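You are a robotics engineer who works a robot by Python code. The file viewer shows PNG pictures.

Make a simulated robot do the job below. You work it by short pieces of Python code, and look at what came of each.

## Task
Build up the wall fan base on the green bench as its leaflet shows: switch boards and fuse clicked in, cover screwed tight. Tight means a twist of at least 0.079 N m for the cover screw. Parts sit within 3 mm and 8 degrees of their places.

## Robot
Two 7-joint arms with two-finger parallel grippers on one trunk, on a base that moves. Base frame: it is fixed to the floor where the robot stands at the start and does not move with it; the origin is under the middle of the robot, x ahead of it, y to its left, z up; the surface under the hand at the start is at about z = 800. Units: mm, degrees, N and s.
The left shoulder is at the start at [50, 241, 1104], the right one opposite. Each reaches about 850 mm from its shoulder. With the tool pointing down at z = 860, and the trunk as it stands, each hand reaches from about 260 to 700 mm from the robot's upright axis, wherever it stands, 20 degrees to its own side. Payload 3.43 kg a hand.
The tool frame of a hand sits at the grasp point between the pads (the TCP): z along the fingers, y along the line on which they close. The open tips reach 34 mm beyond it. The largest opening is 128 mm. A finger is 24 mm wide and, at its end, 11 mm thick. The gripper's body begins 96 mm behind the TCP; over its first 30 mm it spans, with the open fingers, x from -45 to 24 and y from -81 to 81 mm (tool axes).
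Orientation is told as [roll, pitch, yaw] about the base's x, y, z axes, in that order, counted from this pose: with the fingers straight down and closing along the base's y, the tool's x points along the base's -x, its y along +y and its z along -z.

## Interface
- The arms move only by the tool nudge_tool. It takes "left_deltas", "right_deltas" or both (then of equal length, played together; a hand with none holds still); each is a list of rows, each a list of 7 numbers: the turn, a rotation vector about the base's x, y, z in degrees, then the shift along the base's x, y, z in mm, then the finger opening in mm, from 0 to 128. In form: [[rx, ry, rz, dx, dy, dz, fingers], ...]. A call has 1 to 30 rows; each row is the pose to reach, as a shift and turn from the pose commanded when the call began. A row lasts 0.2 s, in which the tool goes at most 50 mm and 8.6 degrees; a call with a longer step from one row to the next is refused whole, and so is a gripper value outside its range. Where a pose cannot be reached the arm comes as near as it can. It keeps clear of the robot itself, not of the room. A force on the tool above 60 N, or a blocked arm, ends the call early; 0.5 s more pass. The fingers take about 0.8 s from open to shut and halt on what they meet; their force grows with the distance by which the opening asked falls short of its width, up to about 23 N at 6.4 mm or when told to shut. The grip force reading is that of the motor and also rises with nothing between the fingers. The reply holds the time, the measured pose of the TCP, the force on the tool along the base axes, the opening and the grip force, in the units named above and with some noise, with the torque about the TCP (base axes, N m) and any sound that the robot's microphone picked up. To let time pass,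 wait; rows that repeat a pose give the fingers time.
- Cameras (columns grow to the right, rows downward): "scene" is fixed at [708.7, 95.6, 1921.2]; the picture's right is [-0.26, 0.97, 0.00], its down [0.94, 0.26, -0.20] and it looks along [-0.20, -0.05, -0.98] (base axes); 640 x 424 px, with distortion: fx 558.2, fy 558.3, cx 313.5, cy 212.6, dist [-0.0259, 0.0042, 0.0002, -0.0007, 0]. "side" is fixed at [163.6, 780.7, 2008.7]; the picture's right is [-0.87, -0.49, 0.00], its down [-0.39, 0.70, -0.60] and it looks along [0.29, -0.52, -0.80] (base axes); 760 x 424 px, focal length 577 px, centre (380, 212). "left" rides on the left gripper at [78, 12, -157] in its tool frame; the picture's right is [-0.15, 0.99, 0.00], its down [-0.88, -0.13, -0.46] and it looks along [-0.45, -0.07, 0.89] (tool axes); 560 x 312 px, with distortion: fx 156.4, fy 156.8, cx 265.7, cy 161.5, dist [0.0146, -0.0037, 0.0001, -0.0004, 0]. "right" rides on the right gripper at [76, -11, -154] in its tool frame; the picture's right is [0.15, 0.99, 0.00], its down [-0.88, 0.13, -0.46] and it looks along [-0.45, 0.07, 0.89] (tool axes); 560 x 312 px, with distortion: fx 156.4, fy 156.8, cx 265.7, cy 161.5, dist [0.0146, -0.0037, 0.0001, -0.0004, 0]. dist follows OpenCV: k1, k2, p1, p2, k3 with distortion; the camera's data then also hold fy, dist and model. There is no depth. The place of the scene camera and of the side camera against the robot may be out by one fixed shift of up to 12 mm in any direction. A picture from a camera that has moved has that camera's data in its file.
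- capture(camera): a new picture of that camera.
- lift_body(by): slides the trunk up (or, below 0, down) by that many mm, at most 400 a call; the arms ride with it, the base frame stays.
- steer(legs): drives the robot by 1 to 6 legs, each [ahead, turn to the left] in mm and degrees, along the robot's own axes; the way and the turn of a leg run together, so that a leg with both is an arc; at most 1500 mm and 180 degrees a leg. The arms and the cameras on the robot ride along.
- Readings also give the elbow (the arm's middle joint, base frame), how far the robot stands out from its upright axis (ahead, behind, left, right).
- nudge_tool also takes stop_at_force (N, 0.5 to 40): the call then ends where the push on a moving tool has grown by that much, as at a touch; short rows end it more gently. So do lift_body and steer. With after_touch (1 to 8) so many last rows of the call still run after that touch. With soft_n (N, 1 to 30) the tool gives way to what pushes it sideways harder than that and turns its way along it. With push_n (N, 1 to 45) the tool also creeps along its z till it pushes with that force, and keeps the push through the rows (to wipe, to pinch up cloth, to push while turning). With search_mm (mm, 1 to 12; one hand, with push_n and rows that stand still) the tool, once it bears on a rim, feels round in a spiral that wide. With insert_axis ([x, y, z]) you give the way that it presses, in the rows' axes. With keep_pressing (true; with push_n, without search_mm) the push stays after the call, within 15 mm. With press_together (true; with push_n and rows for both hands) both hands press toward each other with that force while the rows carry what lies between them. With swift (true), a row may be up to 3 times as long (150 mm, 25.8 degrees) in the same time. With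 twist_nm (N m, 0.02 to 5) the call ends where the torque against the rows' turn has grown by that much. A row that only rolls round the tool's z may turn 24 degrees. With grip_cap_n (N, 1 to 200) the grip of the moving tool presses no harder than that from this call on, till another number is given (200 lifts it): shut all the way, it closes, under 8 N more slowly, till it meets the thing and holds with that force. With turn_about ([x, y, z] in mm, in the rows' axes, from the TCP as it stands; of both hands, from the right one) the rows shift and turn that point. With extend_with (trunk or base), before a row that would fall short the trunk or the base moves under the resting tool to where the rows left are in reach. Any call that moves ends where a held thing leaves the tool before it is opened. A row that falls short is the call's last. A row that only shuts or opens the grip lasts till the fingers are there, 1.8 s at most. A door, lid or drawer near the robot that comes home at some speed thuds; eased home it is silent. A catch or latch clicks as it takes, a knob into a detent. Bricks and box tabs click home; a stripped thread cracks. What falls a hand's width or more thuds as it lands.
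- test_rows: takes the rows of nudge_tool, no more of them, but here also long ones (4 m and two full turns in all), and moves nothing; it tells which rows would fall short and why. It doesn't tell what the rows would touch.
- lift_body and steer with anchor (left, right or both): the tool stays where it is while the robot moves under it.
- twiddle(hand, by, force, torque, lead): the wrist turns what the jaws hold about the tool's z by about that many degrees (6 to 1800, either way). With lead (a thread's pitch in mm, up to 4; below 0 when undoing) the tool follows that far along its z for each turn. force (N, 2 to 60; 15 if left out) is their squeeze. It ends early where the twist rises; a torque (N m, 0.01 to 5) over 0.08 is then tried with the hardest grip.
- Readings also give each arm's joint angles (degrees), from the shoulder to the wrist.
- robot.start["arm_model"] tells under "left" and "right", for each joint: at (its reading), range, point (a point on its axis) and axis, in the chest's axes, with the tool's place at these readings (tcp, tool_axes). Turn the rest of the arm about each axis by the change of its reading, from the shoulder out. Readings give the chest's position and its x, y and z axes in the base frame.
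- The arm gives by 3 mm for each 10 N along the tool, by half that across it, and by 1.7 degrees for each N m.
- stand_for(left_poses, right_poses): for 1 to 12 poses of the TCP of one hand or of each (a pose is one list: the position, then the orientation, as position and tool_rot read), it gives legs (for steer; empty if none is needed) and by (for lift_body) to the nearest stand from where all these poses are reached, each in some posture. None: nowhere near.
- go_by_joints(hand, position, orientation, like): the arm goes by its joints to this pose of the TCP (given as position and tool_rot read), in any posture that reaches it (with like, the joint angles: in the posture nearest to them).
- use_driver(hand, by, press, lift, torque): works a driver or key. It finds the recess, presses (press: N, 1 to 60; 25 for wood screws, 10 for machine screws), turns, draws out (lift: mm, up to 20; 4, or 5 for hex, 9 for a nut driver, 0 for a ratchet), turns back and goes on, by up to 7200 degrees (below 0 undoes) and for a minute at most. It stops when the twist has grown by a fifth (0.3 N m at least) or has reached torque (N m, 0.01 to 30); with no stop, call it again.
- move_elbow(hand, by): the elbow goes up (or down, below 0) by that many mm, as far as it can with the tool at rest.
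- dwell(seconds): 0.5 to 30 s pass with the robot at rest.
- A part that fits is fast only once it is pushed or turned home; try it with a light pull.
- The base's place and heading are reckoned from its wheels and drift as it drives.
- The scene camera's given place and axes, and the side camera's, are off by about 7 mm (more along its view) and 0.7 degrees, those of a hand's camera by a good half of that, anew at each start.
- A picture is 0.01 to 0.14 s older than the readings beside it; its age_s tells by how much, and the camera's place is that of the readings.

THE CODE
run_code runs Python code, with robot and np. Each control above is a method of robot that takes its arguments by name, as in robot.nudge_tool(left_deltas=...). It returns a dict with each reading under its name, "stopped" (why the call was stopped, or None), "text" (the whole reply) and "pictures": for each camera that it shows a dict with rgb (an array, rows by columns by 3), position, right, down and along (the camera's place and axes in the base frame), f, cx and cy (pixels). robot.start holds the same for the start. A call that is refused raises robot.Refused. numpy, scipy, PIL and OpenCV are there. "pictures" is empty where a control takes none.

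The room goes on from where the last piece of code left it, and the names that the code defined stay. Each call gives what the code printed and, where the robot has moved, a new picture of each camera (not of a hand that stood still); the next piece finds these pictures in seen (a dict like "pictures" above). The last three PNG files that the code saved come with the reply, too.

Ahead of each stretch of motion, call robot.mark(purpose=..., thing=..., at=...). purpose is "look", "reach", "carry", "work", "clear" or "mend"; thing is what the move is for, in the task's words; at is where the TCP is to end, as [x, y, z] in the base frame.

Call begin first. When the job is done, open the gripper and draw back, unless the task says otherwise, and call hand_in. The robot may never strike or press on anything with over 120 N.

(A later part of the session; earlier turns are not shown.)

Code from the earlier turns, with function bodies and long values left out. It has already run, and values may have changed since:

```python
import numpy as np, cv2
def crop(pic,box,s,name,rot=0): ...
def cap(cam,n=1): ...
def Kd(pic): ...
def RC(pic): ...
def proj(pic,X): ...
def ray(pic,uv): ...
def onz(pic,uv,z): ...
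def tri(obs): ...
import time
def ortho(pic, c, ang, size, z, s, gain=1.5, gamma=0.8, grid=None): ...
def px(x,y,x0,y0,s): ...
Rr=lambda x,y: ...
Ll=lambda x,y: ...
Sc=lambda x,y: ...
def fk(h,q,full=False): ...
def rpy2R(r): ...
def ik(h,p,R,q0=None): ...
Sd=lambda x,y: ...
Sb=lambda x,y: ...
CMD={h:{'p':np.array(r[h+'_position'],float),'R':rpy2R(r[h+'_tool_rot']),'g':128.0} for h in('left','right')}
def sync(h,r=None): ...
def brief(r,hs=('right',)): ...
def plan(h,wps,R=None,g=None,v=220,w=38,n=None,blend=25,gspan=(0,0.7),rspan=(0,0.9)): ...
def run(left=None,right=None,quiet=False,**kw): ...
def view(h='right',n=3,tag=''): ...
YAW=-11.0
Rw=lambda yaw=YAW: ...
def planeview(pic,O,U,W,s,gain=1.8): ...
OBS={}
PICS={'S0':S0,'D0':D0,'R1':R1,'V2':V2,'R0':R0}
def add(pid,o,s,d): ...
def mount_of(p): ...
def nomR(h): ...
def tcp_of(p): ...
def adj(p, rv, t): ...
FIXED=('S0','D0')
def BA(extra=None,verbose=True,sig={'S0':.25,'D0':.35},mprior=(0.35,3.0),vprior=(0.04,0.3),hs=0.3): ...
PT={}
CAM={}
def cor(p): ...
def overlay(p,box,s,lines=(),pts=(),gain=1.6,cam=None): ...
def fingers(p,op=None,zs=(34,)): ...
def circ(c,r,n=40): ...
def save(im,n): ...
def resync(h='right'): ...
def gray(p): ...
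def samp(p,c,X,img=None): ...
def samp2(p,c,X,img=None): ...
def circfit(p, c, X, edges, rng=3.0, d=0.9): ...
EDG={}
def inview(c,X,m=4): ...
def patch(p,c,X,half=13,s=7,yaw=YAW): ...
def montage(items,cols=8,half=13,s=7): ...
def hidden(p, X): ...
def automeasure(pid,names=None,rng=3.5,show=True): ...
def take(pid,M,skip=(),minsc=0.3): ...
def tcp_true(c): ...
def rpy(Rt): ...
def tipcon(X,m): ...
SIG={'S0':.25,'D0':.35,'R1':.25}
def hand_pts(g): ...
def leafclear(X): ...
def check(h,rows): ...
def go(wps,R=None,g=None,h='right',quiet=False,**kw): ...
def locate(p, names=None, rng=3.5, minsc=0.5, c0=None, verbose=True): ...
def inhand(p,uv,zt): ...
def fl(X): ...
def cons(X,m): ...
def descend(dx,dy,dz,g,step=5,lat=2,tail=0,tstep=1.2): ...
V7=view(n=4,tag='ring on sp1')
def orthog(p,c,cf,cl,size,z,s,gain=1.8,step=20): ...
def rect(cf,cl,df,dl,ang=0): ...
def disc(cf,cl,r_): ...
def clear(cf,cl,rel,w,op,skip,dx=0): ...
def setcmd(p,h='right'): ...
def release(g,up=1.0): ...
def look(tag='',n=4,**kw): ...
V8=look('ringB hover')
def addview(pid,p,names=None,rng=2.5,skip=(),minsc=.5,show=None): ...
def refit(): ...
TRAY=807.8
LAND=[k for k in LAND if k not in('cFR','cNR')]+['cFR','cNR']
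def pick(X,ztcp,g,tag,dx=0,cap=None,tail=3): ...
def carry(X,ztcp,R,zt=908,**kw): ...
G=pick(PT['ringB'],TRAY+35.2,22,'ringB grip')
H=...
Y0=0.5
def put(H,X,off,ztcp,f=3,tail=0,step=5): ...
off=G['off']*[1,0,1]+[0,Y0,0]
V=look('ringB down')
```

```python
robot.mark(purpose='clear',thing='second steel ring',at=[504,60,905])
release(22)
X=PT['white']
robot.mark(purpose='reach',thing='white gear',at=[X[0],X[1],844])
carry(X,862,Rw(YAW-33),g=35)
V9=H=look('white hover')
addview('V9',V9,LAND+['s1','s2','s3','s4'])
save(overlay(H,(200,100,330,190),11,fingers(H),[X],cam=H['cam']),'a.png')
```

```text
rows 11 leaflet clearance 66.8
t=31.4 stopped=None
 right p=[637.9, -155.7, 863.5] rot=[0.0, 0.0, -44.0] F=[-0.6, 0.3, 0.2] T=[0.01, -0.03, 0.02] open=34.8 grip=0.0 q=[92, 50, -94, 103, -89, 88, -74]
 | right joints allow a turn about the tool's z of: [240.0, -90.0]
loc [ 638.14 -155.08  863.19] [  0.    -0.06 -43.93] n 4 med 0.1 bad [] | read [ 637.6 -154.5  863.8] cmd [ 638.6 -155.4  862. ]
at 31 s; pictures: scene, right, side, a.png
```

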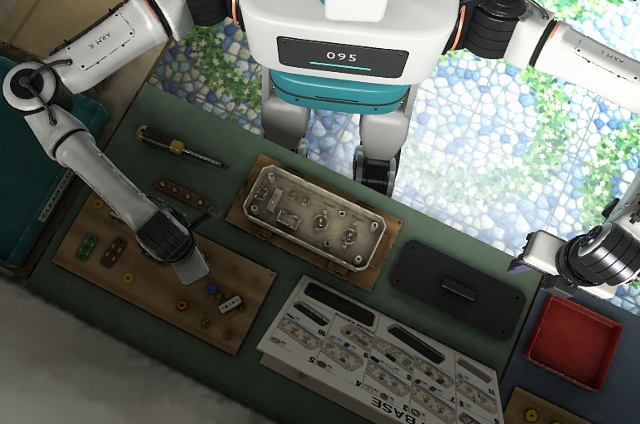

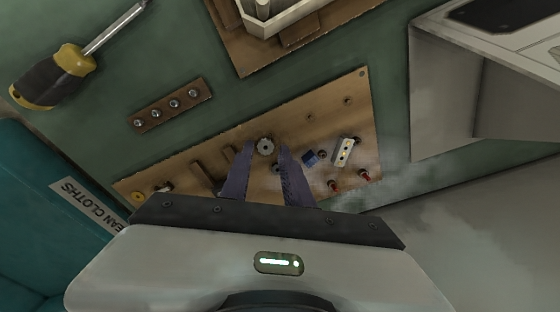

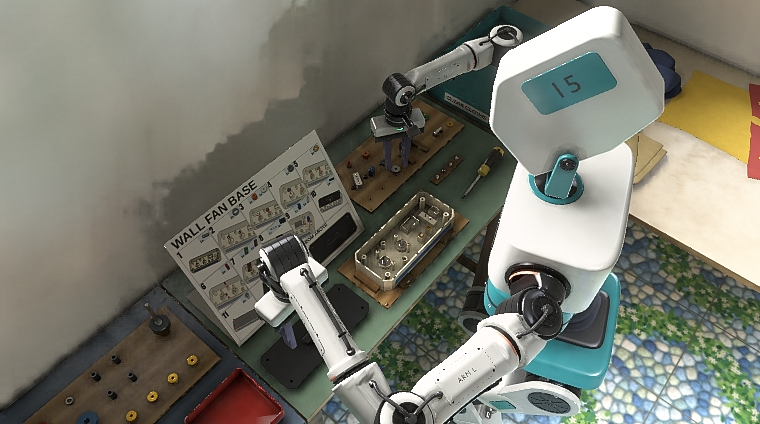

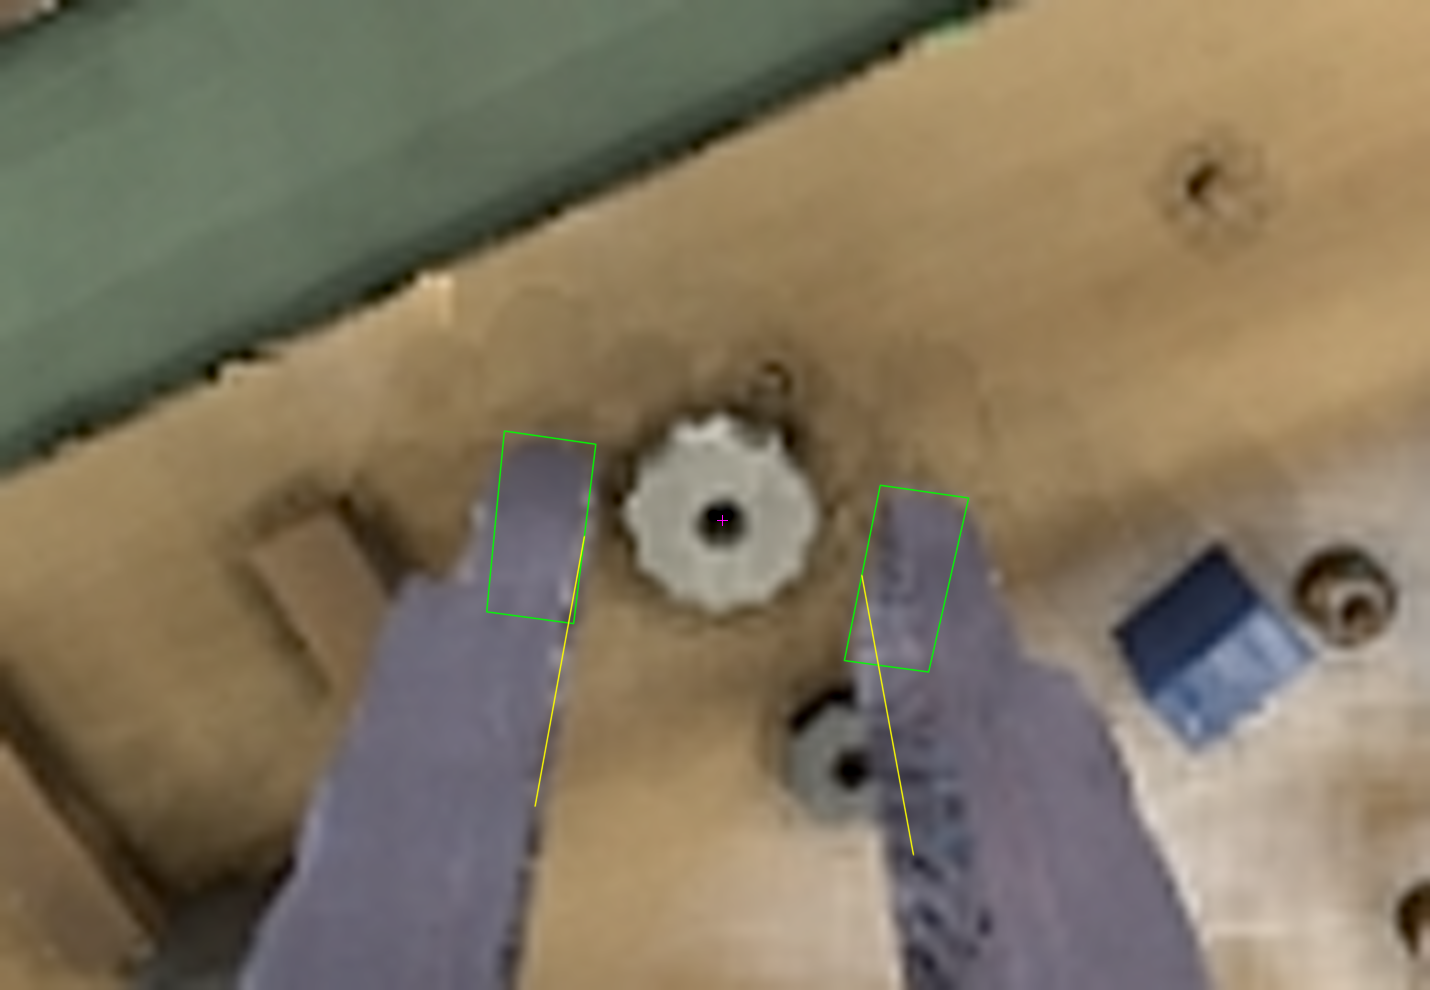

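```python
def drop(*ks):
    for k in ks:
        if k in LAND: LAND.remove(k)
def hole(p,off,edges,rng=2.5):
    X,sc=circfit(p,p['cam'],p['t']+p['R']@off,edges,rng); o=p['R'].T@(X-p['t']); print('hole in tool',o.round(2),'score',round(sc,2)); return o
def pair(G,H,off,tg,name='a.png',box=(240,125,295,175)):
    save(np.hstack([overlay(G,box,13,[circ(G['t']+G['R']@off,3)],[],cam=G['cam'],gain=1.8),overlay(H,box,13,[circ(H['t']+H['R']@off,3)],tg,cam=H['cam'],gain=1.2)]),name)
drop('white')
G=pick(PT['white'],TRAY+35.3,35,'white grip')
if G is not None and 20<G['open']<28:
    off=hole(G,G['off'],[(2.8,1)]); X=PT['sp1']-Rw()@off
    robot.mark(purpose='carry',thing='white gear',at=[X[0],X[1],858])
    carry(X,888,Rw())
    H=look('white over sp1'); off2=hole(H,off,[(2.8,1)],1.5)
    pair(G,H,off,[PT['sp1']])
    print('to go',(PT['sp1']-H['t']-H['R']@off).round(2))
```

```text
t=34.0 stopped=None
 right p=[640.9, -154.9, 843.7] rot=[0.1, 0.0, -44.0] F=[0.6, 0.5, 1.1] T=[0.01, -0.02, 0.03] open=24.1 grip=23.1 q=[90, 49, -94, 103, -91, 86, -74]
 | left_mean force: [0.06, -0.04, 0.25] | right_mean force: [-0.13, -0.12, 0.37] | right joints allow a turn about the tool's z of: [240.0, -90.0]
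loc [ 639.12 -154.75  843.53] [-3.000e-02 -5.000e-02 -4.397e+01] n 3 med 0.11 bad [] | read [ 637.7 -153.9  843.8] cmd [ 638.6 -155.4  843.1]
part in tool [-0.03 -0.82 28.86]
hole in tool [-0.15  0.41 28.86] score 0.93
rows 11 leaflet clearance 56.9
Traceback (most recent call last):
  File "code32", line 14, in <module>
    carry(X,888,Rw())
    ~~~~~^^^^^^^^^^^^
  File "code29", line 13, in carry
    t=CMD['right']['p']; return go([[t[0],t[1],zt],[X[0],X[1],zt],[X[0],X[1],ztcp]],R,**{**dict(blend=22,rspan=(.15,.8),v=260),**kw})
                                ~~^^^^^^^^^^^^^^^^^^^^^^^^^^^^^^^^^^^^^^^^^^^^^^^^^^^^^^^^^^^^^^^^^^^^^^^^^^^^^^^^^^^^^^^^^^^^^^^^^^^
  File "code21", line 26, in go
    return run(**{h:rows},quiet=quiet)
  File "code8", line 45, in run
    r=robot.nudge_tool(**a,**kw); ST['last']=r
Refused: row 6 steps farther than a row can; nothing moved
at 34 s; pictures: scene, right, side
```

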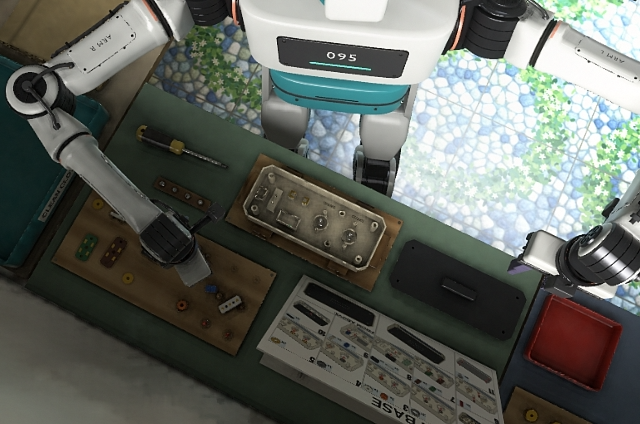

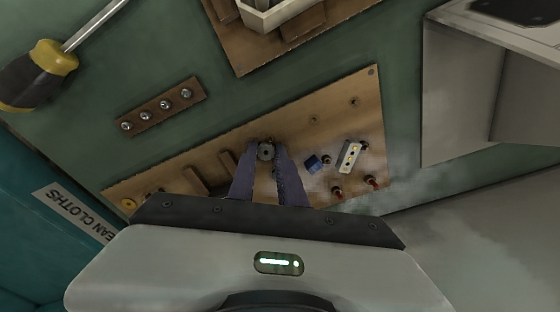

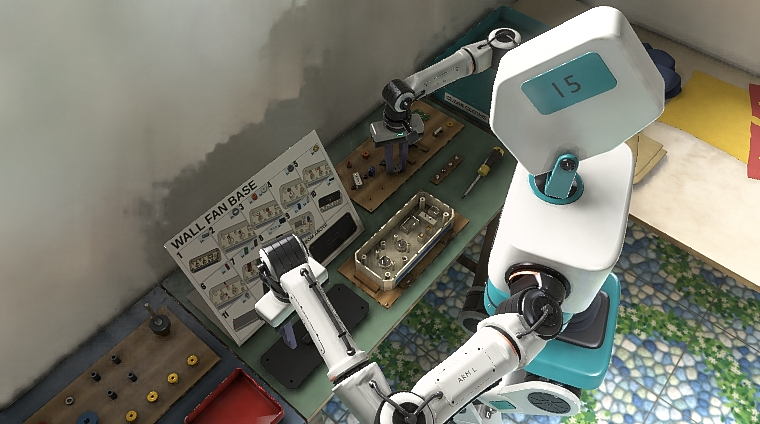

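```python
def carry(X,ztcp,R,zt=908,**kw):
    t=CMD['right']['p']; return go([[t[0],t[1],zt],[X[0],X[1],zt],[X[0],X[1],ztcp]],R,**{**dict(blend=22,rspan=(.15,.8),v=240),**kw})
carry(X,888,Rw())
H=look('white over sp1'); off2=hole(H,off,[(2.8,1)],1.5)
pair(G,H,off,[PT['sp1']])
print('to go',(PT['sp1']-H['t']-H['R']@off).round(2))
```

```text
rows 12 leaflet clearance 54.0
t=36.8 stopped=None
 right p=[516.0, 122.8, 887.1] rot=[-0.1, 0.0, -11.3] F=[0.4, -0.8, -0.3] T=[-0.03, -0.02, -0.03] open=24.1 grip=22.4 q=[94, 4, -91, 94, -86, 89, -70]
 | right joints allow a turn about the tool's z of: [260.0, -100.0]
loc [515.36 122.43 887.99] [ 1.000e-02 -3.000e-02 -1.132e+01] n 11 med 0.06 bad [] | read [514.1 123.1 888. ] cmd [516.  122.7 888. ]
hole in tool [-0.23  0.21 28.86] score 0.91
to go [  0.59   0.3  -13.58]
at 37 s; pictures: scene, right, side, a.png
```

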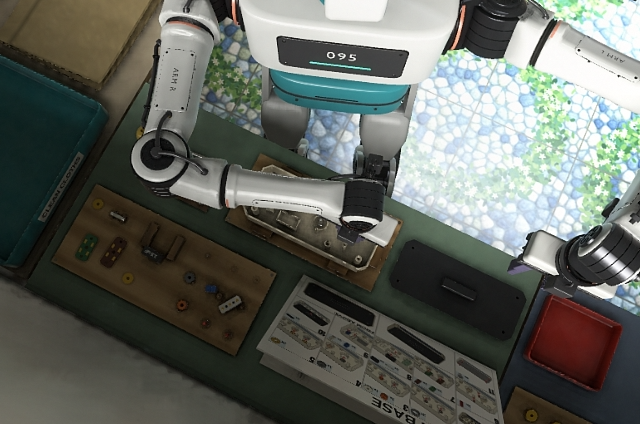

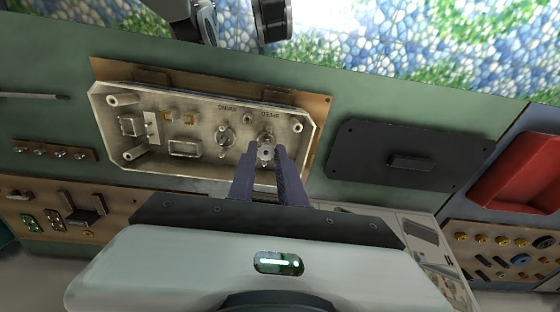

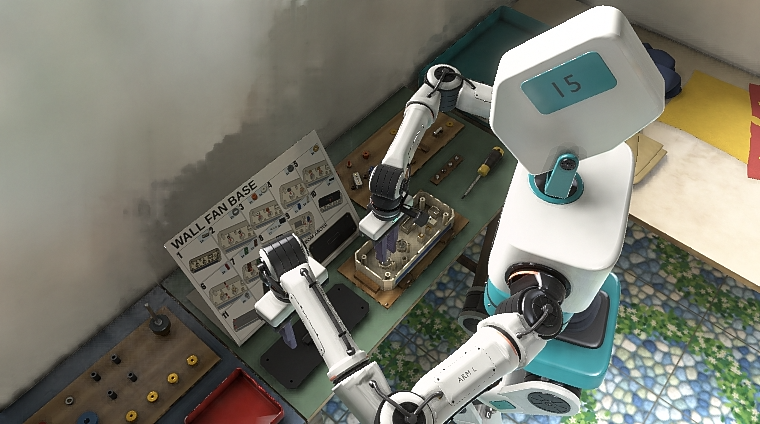

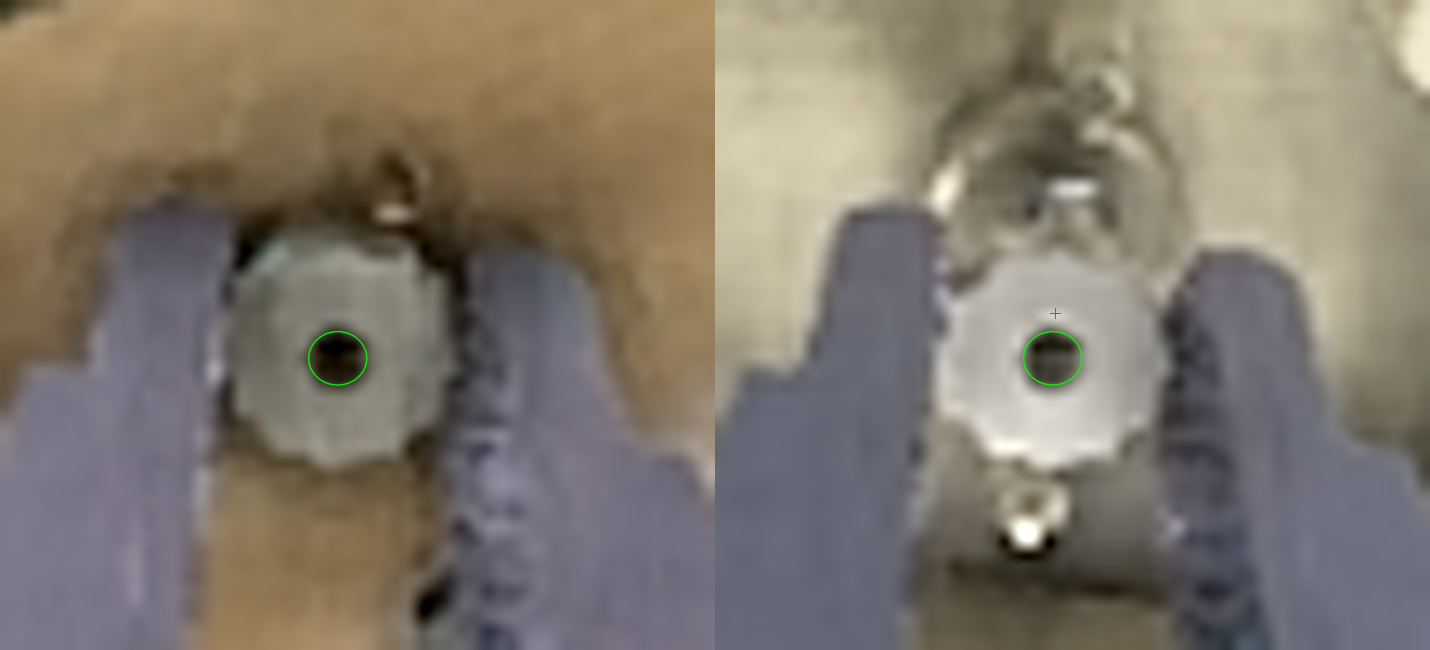

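```python
def thread(H,X,off,zs,f=3.5):
    d=np.array(X)-H['t']-H['R']@off; print('corr',d[:2].round(2))
    return run(right=[[0,0,0,d[0],d[1],z-H['t'][2],0] for z in zs],stop_at_force=f)
r=thread(H,PT['sp1'],(off+off2)/2,[885.5,883,881,879,877,873,868,864,861,859,857.5,856.3])
V=look('white down')
save(overlay(V,(215,110,325,190),13,[],[PT['sp1']],gain=1.3,cam=V['cam']),'a.png')
```

```text
corr [0.56 0.4 ]
t=39.6 stopped=stopped in row 11 (right hand): the force on the tool changed by as much as was asked; the commanded pose now lies on the row's line, as far along as the tool got
 right p=[515.8, 122.5, 860.6] rot=[0.0, 0.0, -10.8] F=[0.4, 0.0, 0.9] T=[-0.02, -0.01, -0.03] open=24.1 grip=23.5 q=[92, 4, -94, 94, -88, 86, -71]
 | right joints allow a turn about the tool's z of: [240.0, -100.0] | stopped in row 11 (right hand): the force on the tool changed by as much as was asked; the commanded pose now lies on the row's line, as far along as the tool got
loc [515.99 122.6  860.98] [ 1.000e-02 -3.000e-02 -1.088e+01] n 10 med 0.05 bad [] | read [516.6 121.7 861.6] cmd [515.8 122.5 860.6]
at 40 s; pictures: scene, right, side, a.png
```

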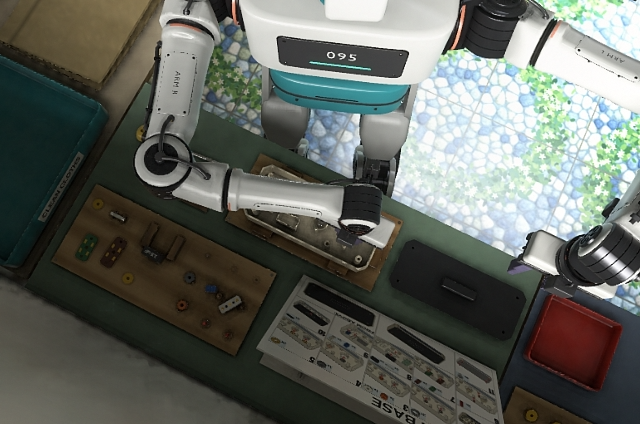

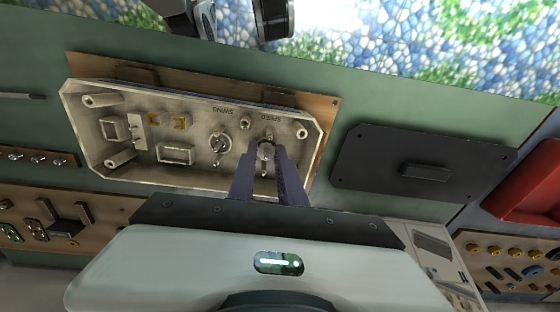

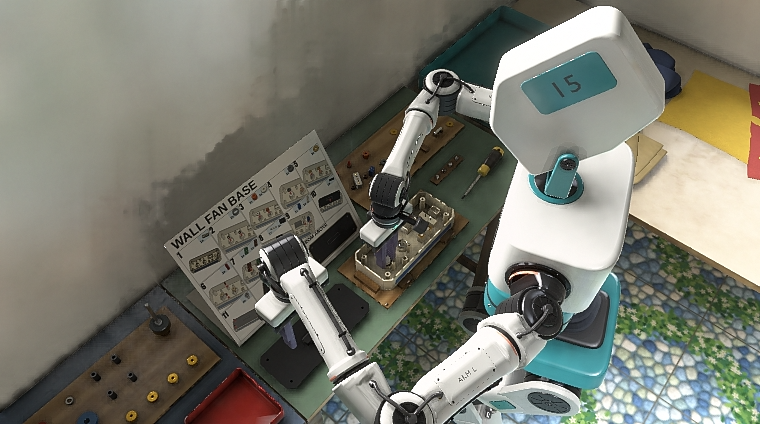

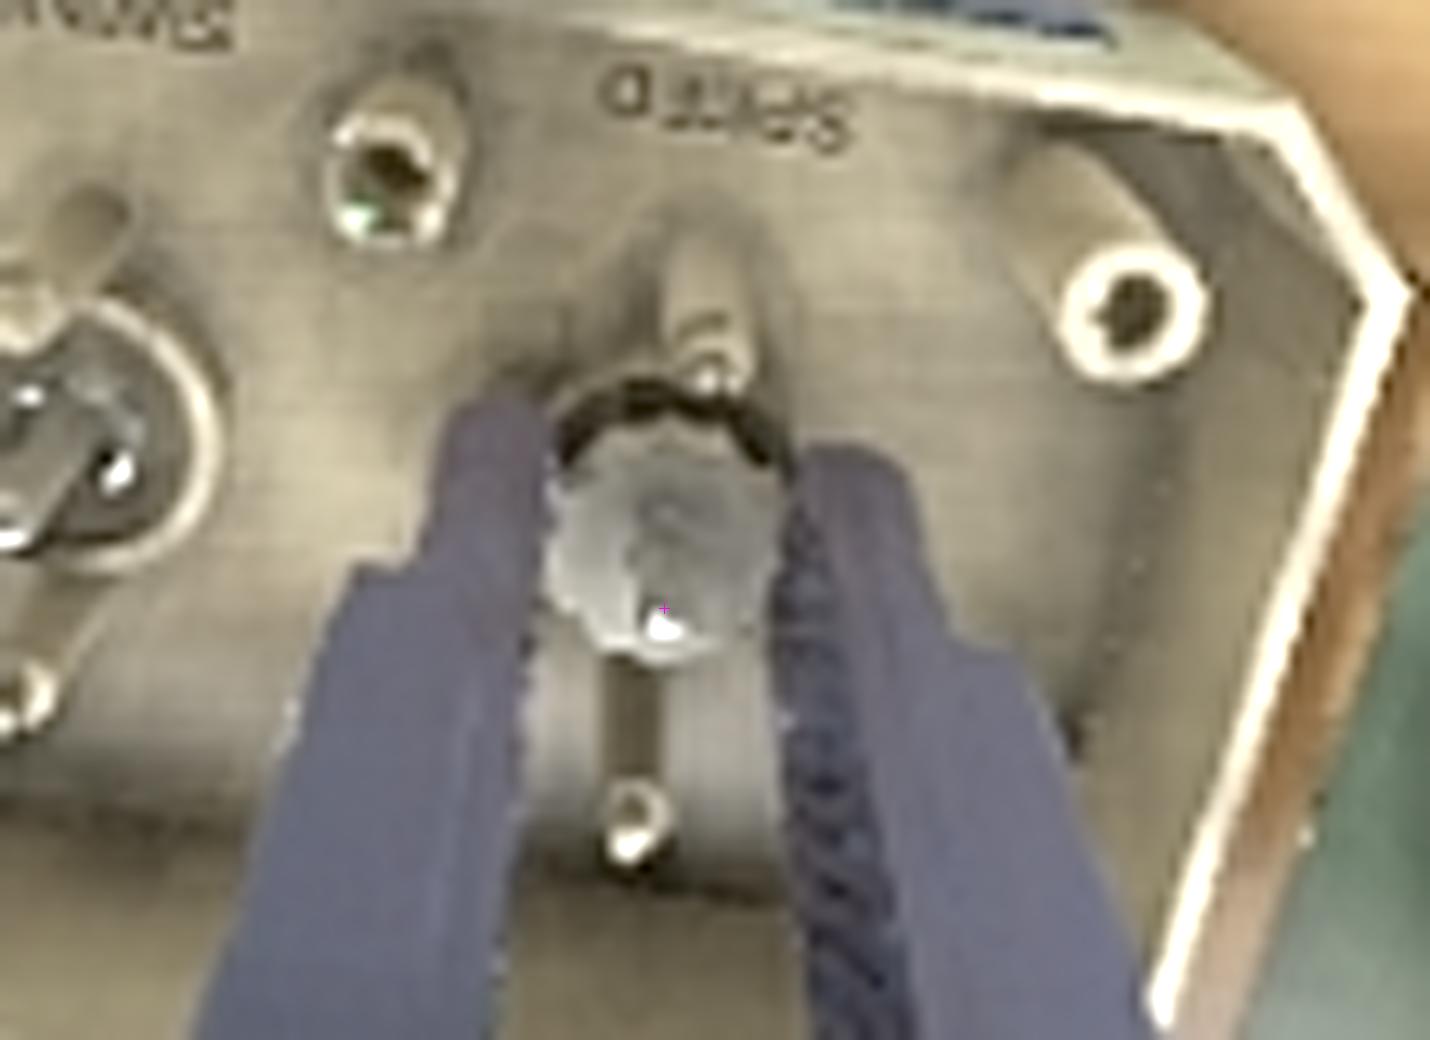

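```python
robot.mark(purpose='clear',thing='white gear',at=[516,123,905])
release(32,up=0.3)
Va=view(n=3); Va['cam']=V['cam']
X=PT['orange']
robot.mark(purpose='reach',thing='orange gear',at=[X[0],X[1],848])
carry(X,868,Rw(),g=30)
drop('gray')
V10=H=look('orange hover')
addview('V10',V10,LAND+['s1','s2','s3','s4','gray'])
save(np.hstack([overlay(V,(240,125,295,175),13,[],[],cam=V['cam'],gain=1.2),overlay(Va,(240,125,295,175),13,[],[],cam=V['cam'],gain=1.2)]),'b.png')
save(overlay(H,(200,100,330,190),11,fingers(H),[X],cam=H['cam']),'a.png')
D=cap('side',6)
def stackview(D,box=(372,232,416,276),s=20,zs=(815,820,825,830,835,840,845)):
    pts=[[*PT[k][:2],z] for k in('sp1','sp2') for z in zs]
    return overlay(D,box,s,[],pts,cam=CAM['D0'],gain=1.5)
save(stackview(D),'c.png')
```

```text
rows 14 leaflet clearance 29.4
t=43.8 stopped=None
 right p=[736.2, -157.5, 867.4] rot=[-0.1, -0.1, -11.2] F=[0.3, 0.6, 0.1] T=[-0.06, 0.02, 0.02] open=30.4 grip=0.1 q=[91, 38, -92, 76, -89, 89, -123]
 | right joints allow a turn about the tool's z of: [290.0, -40.0]
loc [ 734.63 -157.79  867.48] [ -0.11  -0.04 -11.31] n 10 med 0.11 bad ['greenF'] | read [ 733.7 -158.7  868. ] cmd [ 735.  -158.1  868. ]
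at 44 s; pictures: scene, right, side, b.png, a.png, c.png
```

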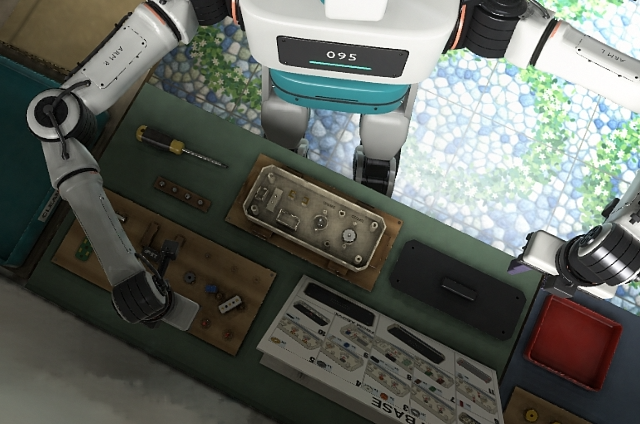

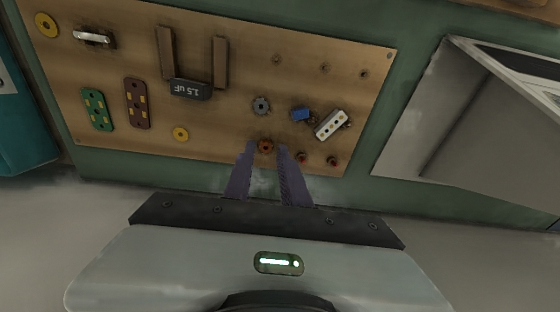

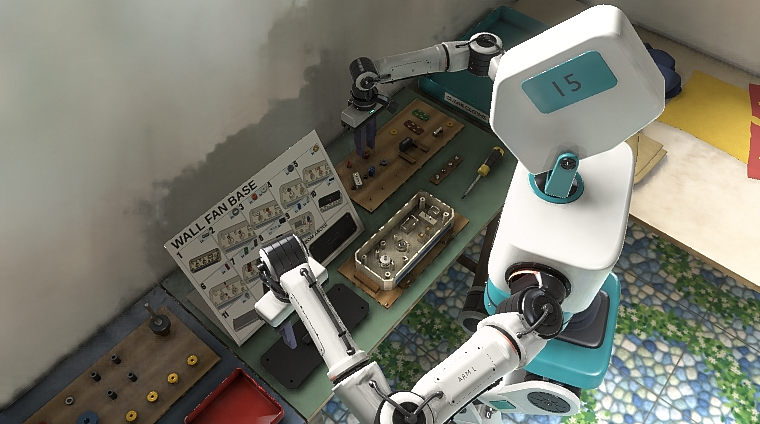

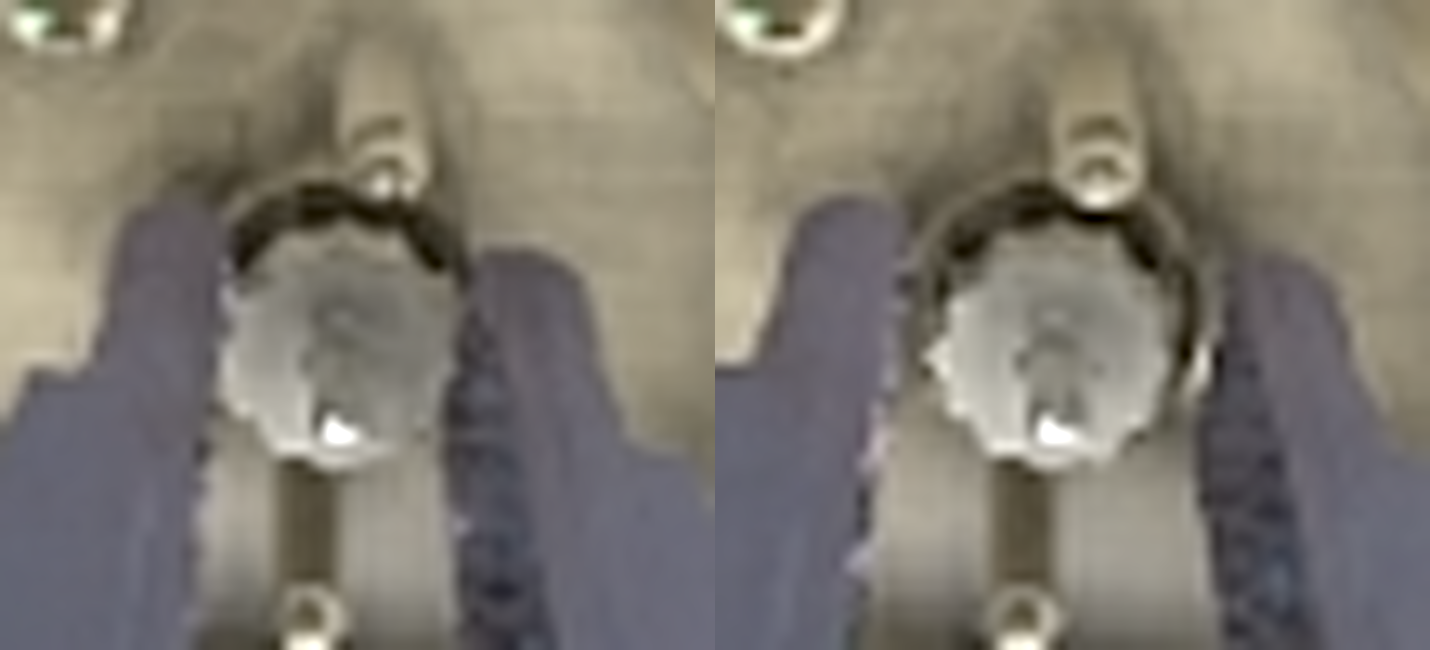

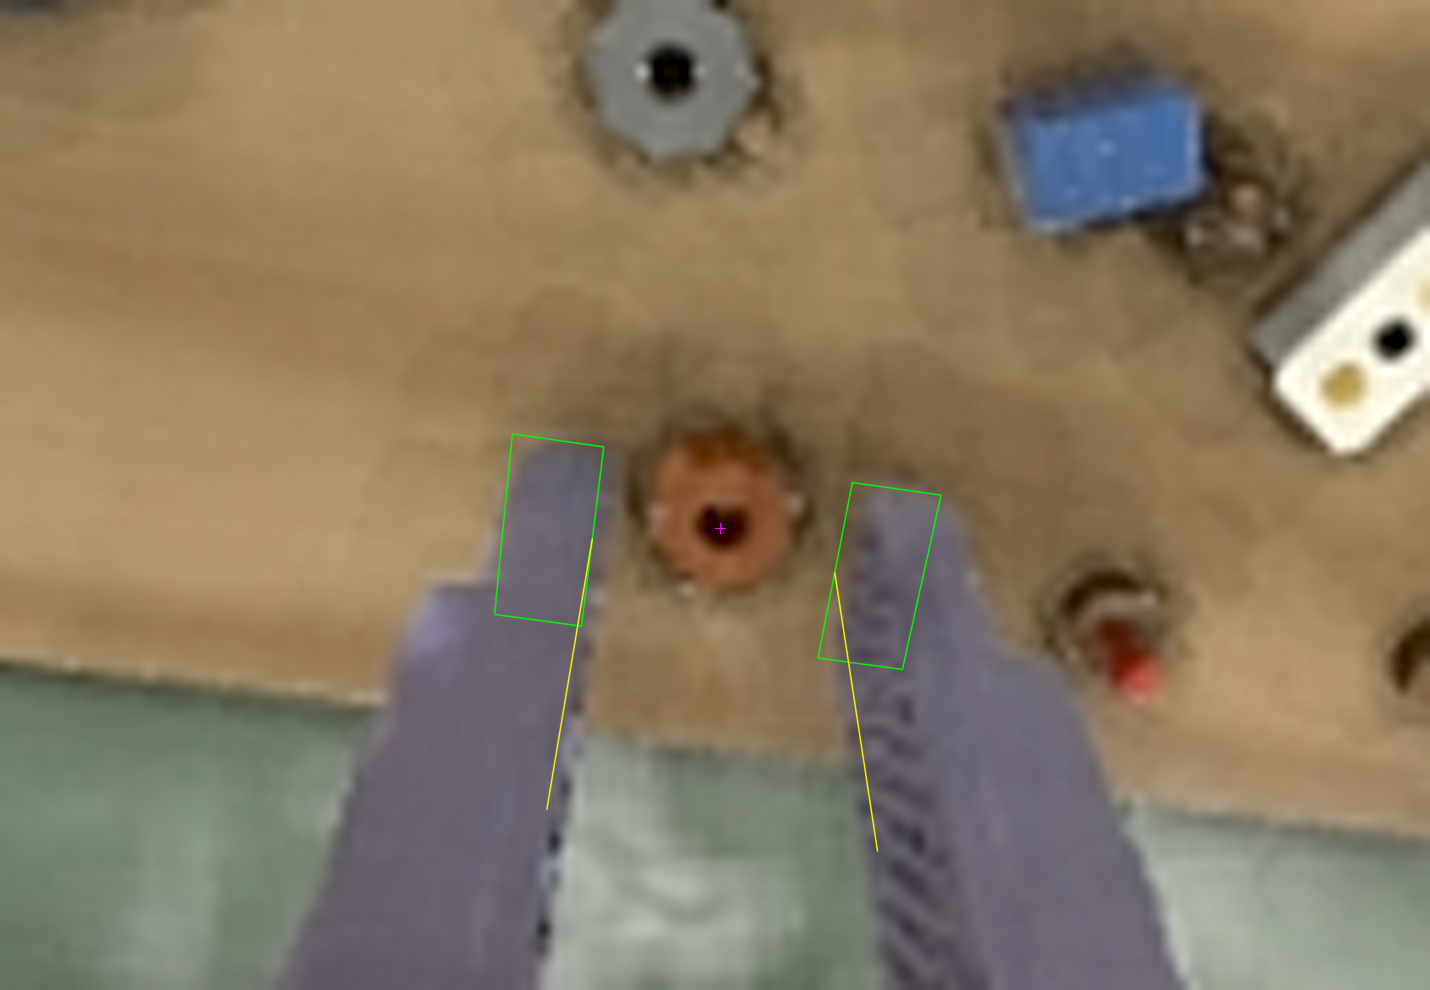

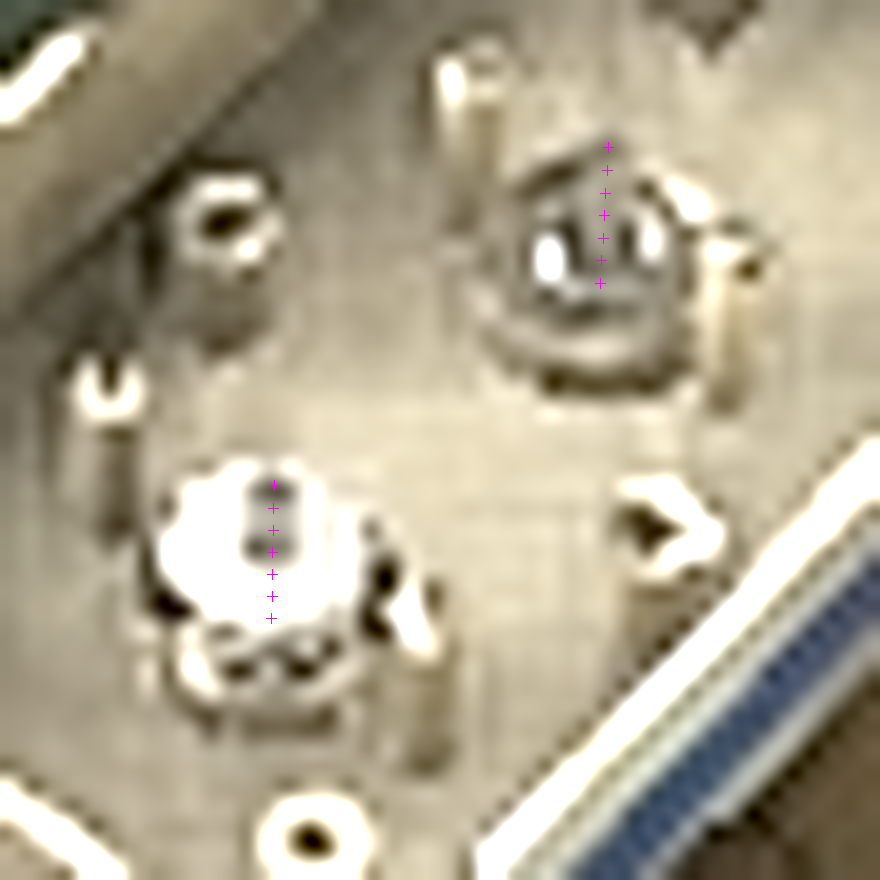

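```python
drop('orange'); LAND.append('gray')
G=pick(PT['orange'],TRAY+34+5.5,30,'orange grip')
if G is not None and 15<G['open']<23:
    off=hole(G,G['off'],[(2.8,1)]); X=PT['sp2']-Rw()@off; under=G['t'][2]-TRAY; print('under',under)
    robot.mark(purpose='carry',thing='orange gear',at=[X[0],X[1],825+under])
    carry(X,845.5+under+7,Rw(),zt=912)
    H=look('orange over sp2'); off2=hole(H,off,[(2.8,1)],1.5)
    pair(G,H,off,[PT['sp2']])
    print('to go',(PT['sp2']-H['t']-H['R']@off).round(2))
    save(overlay(H,(275,115,345,185),14,[circ([*PT['sp1'][:2],831.5],12.3)],[],cam=H['cam'],gain=1.1),'b.png')
```

```text
t=46.4 stopped=None
 right p=[735.7, -158.6, 846.7] rot=[-0.1, -0.1, -11.3] F=[0.1, 0.7, -0.5] T=[0.02, -0.01, -0.02] open=16.9 grip=22.9 q=[89, 38, -92, 76, -90, 87, -123]
 | left_mean force: [-0.06, 0.02, -0.07] | right_mean force: [0.09, -0.09, -0.1] | right joints allow a turn about the tool's z of: [290.0, -40.0]
loc [ 734.8  -158.2   847.47] [ -0.11  -0.06 -11.3 ] n 10 med 0.12 bad ['brownF'] | read [ 735.3 -159.9  847.3] cmd [ 735.  -158.1  847.3]
part in tool [-0.19  0.17 25.38]
hole in tool [ 0.61  0.64 25.37] score 0.75
under 39.6738711376064
rows 13 leaflet clearance 53.8
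t=49.5 stopped=None
 right p=[504.1, 59.1, 891.8] rot=[0.3, 0.0, -11.2] F=[0.6, -0.8, -0.2] T=[-0.02, 0.01, -0.03] open=16.9 grip=23.1 q=[95, 16, -91, 108, -85, 89, -68]
 | right joints allow a turn about the tool's z of: [240.0, -100.0]
loc [504.49  59.29 891.37] [  0.23  -0.02 -11.41] n 11 med 0.07 bad [] | read [504.7  59.1 890.3] cmd [504.9  59.8 892.2]
hole in tool [ 0.23  0.81 25.37] score 0.64
to go [  0.34   0.4  -20.54]
at 49 s; pictures: scene, right, side, a.png, b.png
```

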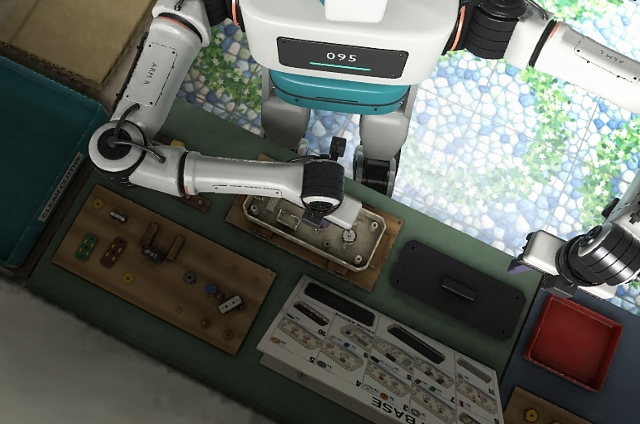

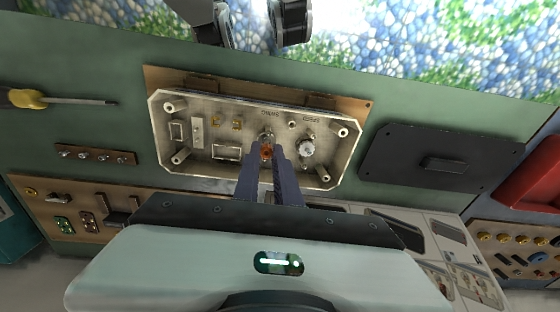

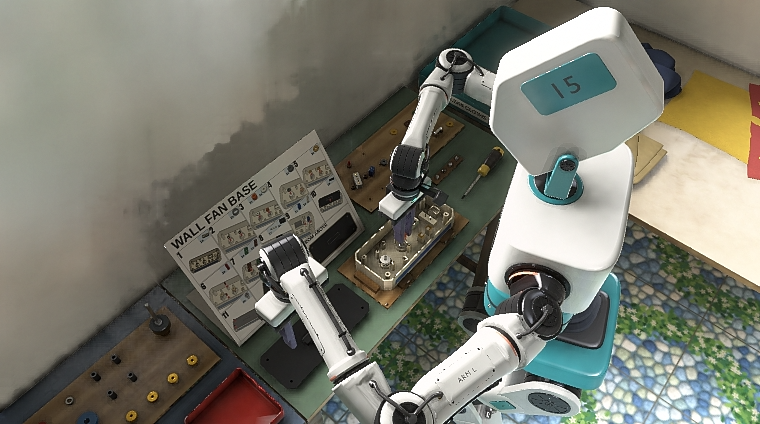

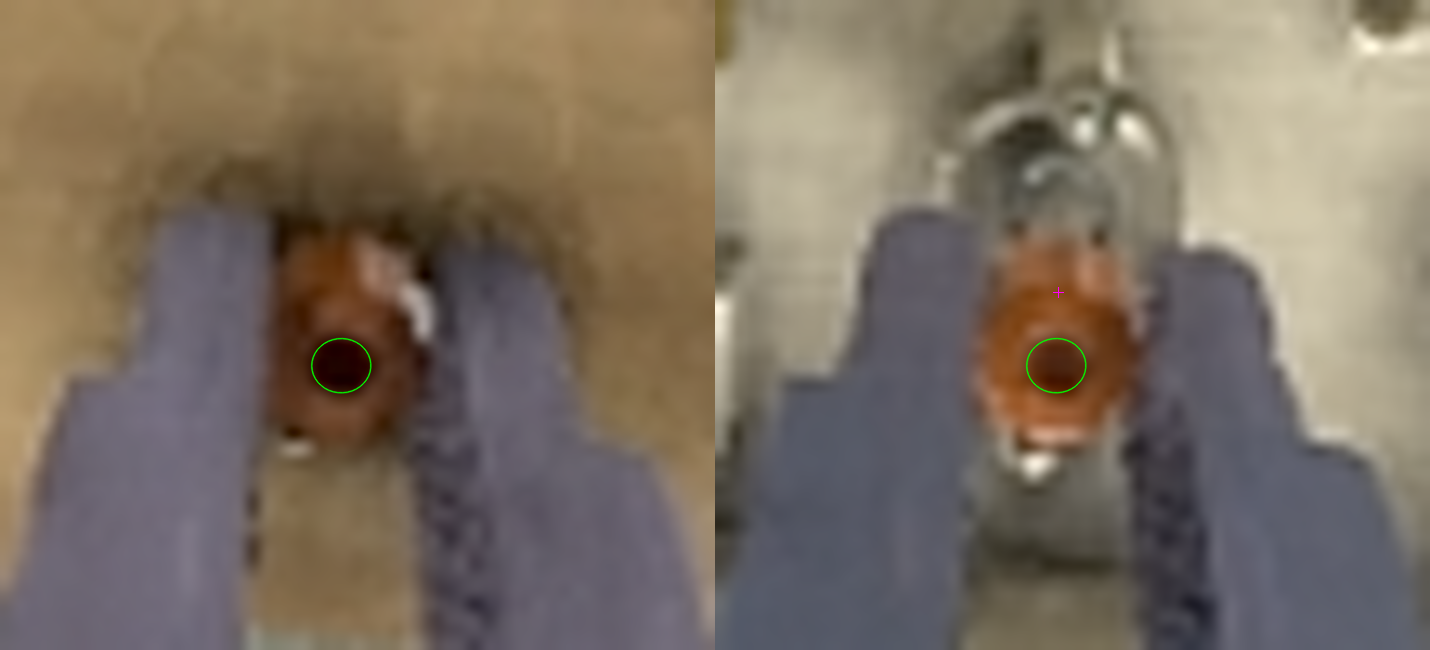

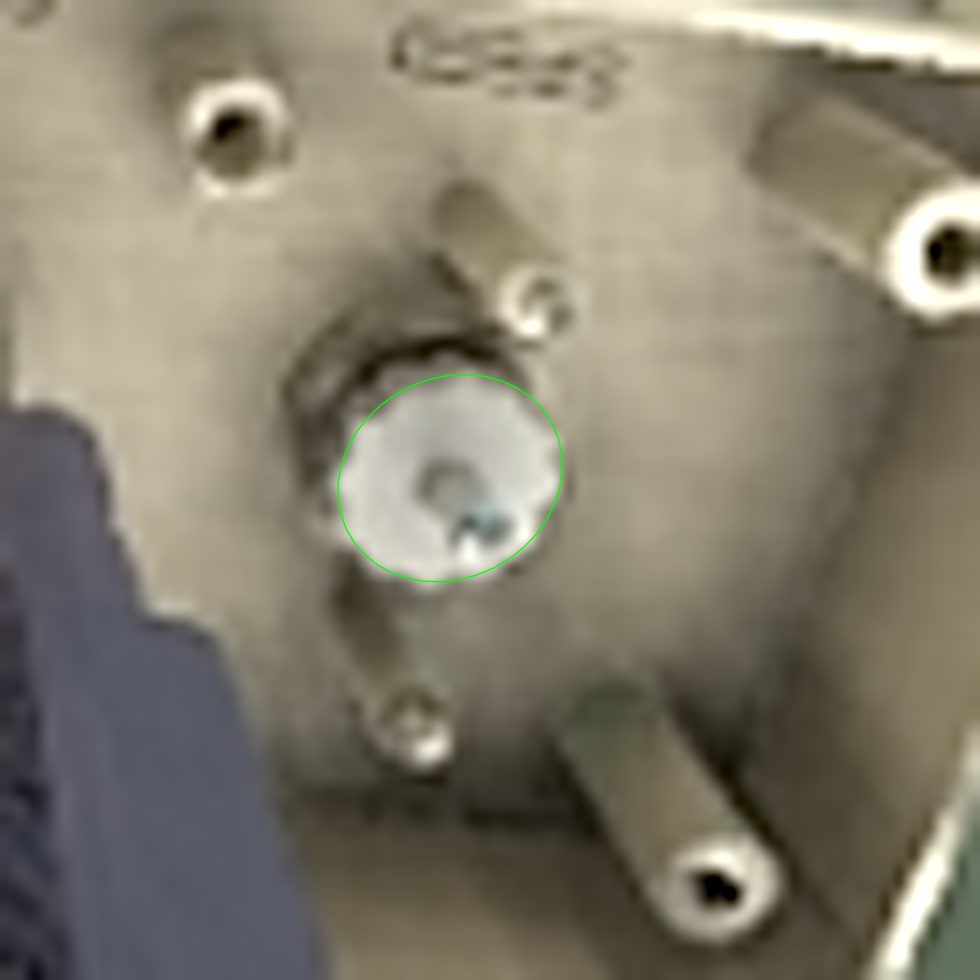

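```python
def zlist(under,rest,tip=845.5):
    zs=[tip+4,tip+1.7,tip-.3,tip-2.3,tip-4.5]
    while zs[-1]-4.5>rest+2.5: zs.append(zs[-1]-4.5)
    zs=[z for z in zs if z>rest+1.5]
    zs+=[rest+1.2,rest,rest-1,rest-2]
    return [z+under for z in zs]
r=thread(H,PT['sp2'],(off+off2)/2,zlist(under,825.3))
V=look('orange down'); print('underside',V['t'][2]-under)
save(overlay(V,(215,110,325,190),13,[],[PT['sp2']],gain=1.3,cam=V['cam']),'a.png')
```

```text
corr [0.13 0.36]
t=52.0 stopped=None
 right p=[505.4, 59.1, 863.3] rot=[0.3, 0.0, -11.2] F=[0.2, -0.7, 1.3] T=[-0.02, 0.01, 0.0] open=16.9 grip=23.2 q=[92, 15, -93, 108, -89, 87, -68]
 | right joints allow a turn about the tool's z of: [240.0, -100.0]
loc [505.11  59.84 864.27] [  0.25  -0.14 -11.37] n 13 med 0.13 bad [] | read [505.2  59.9 864.7] cmd [504.6  59.6 863. ]
underside 824.5971602808296
at 52 s; pictures: scene, right, side, a.png
```

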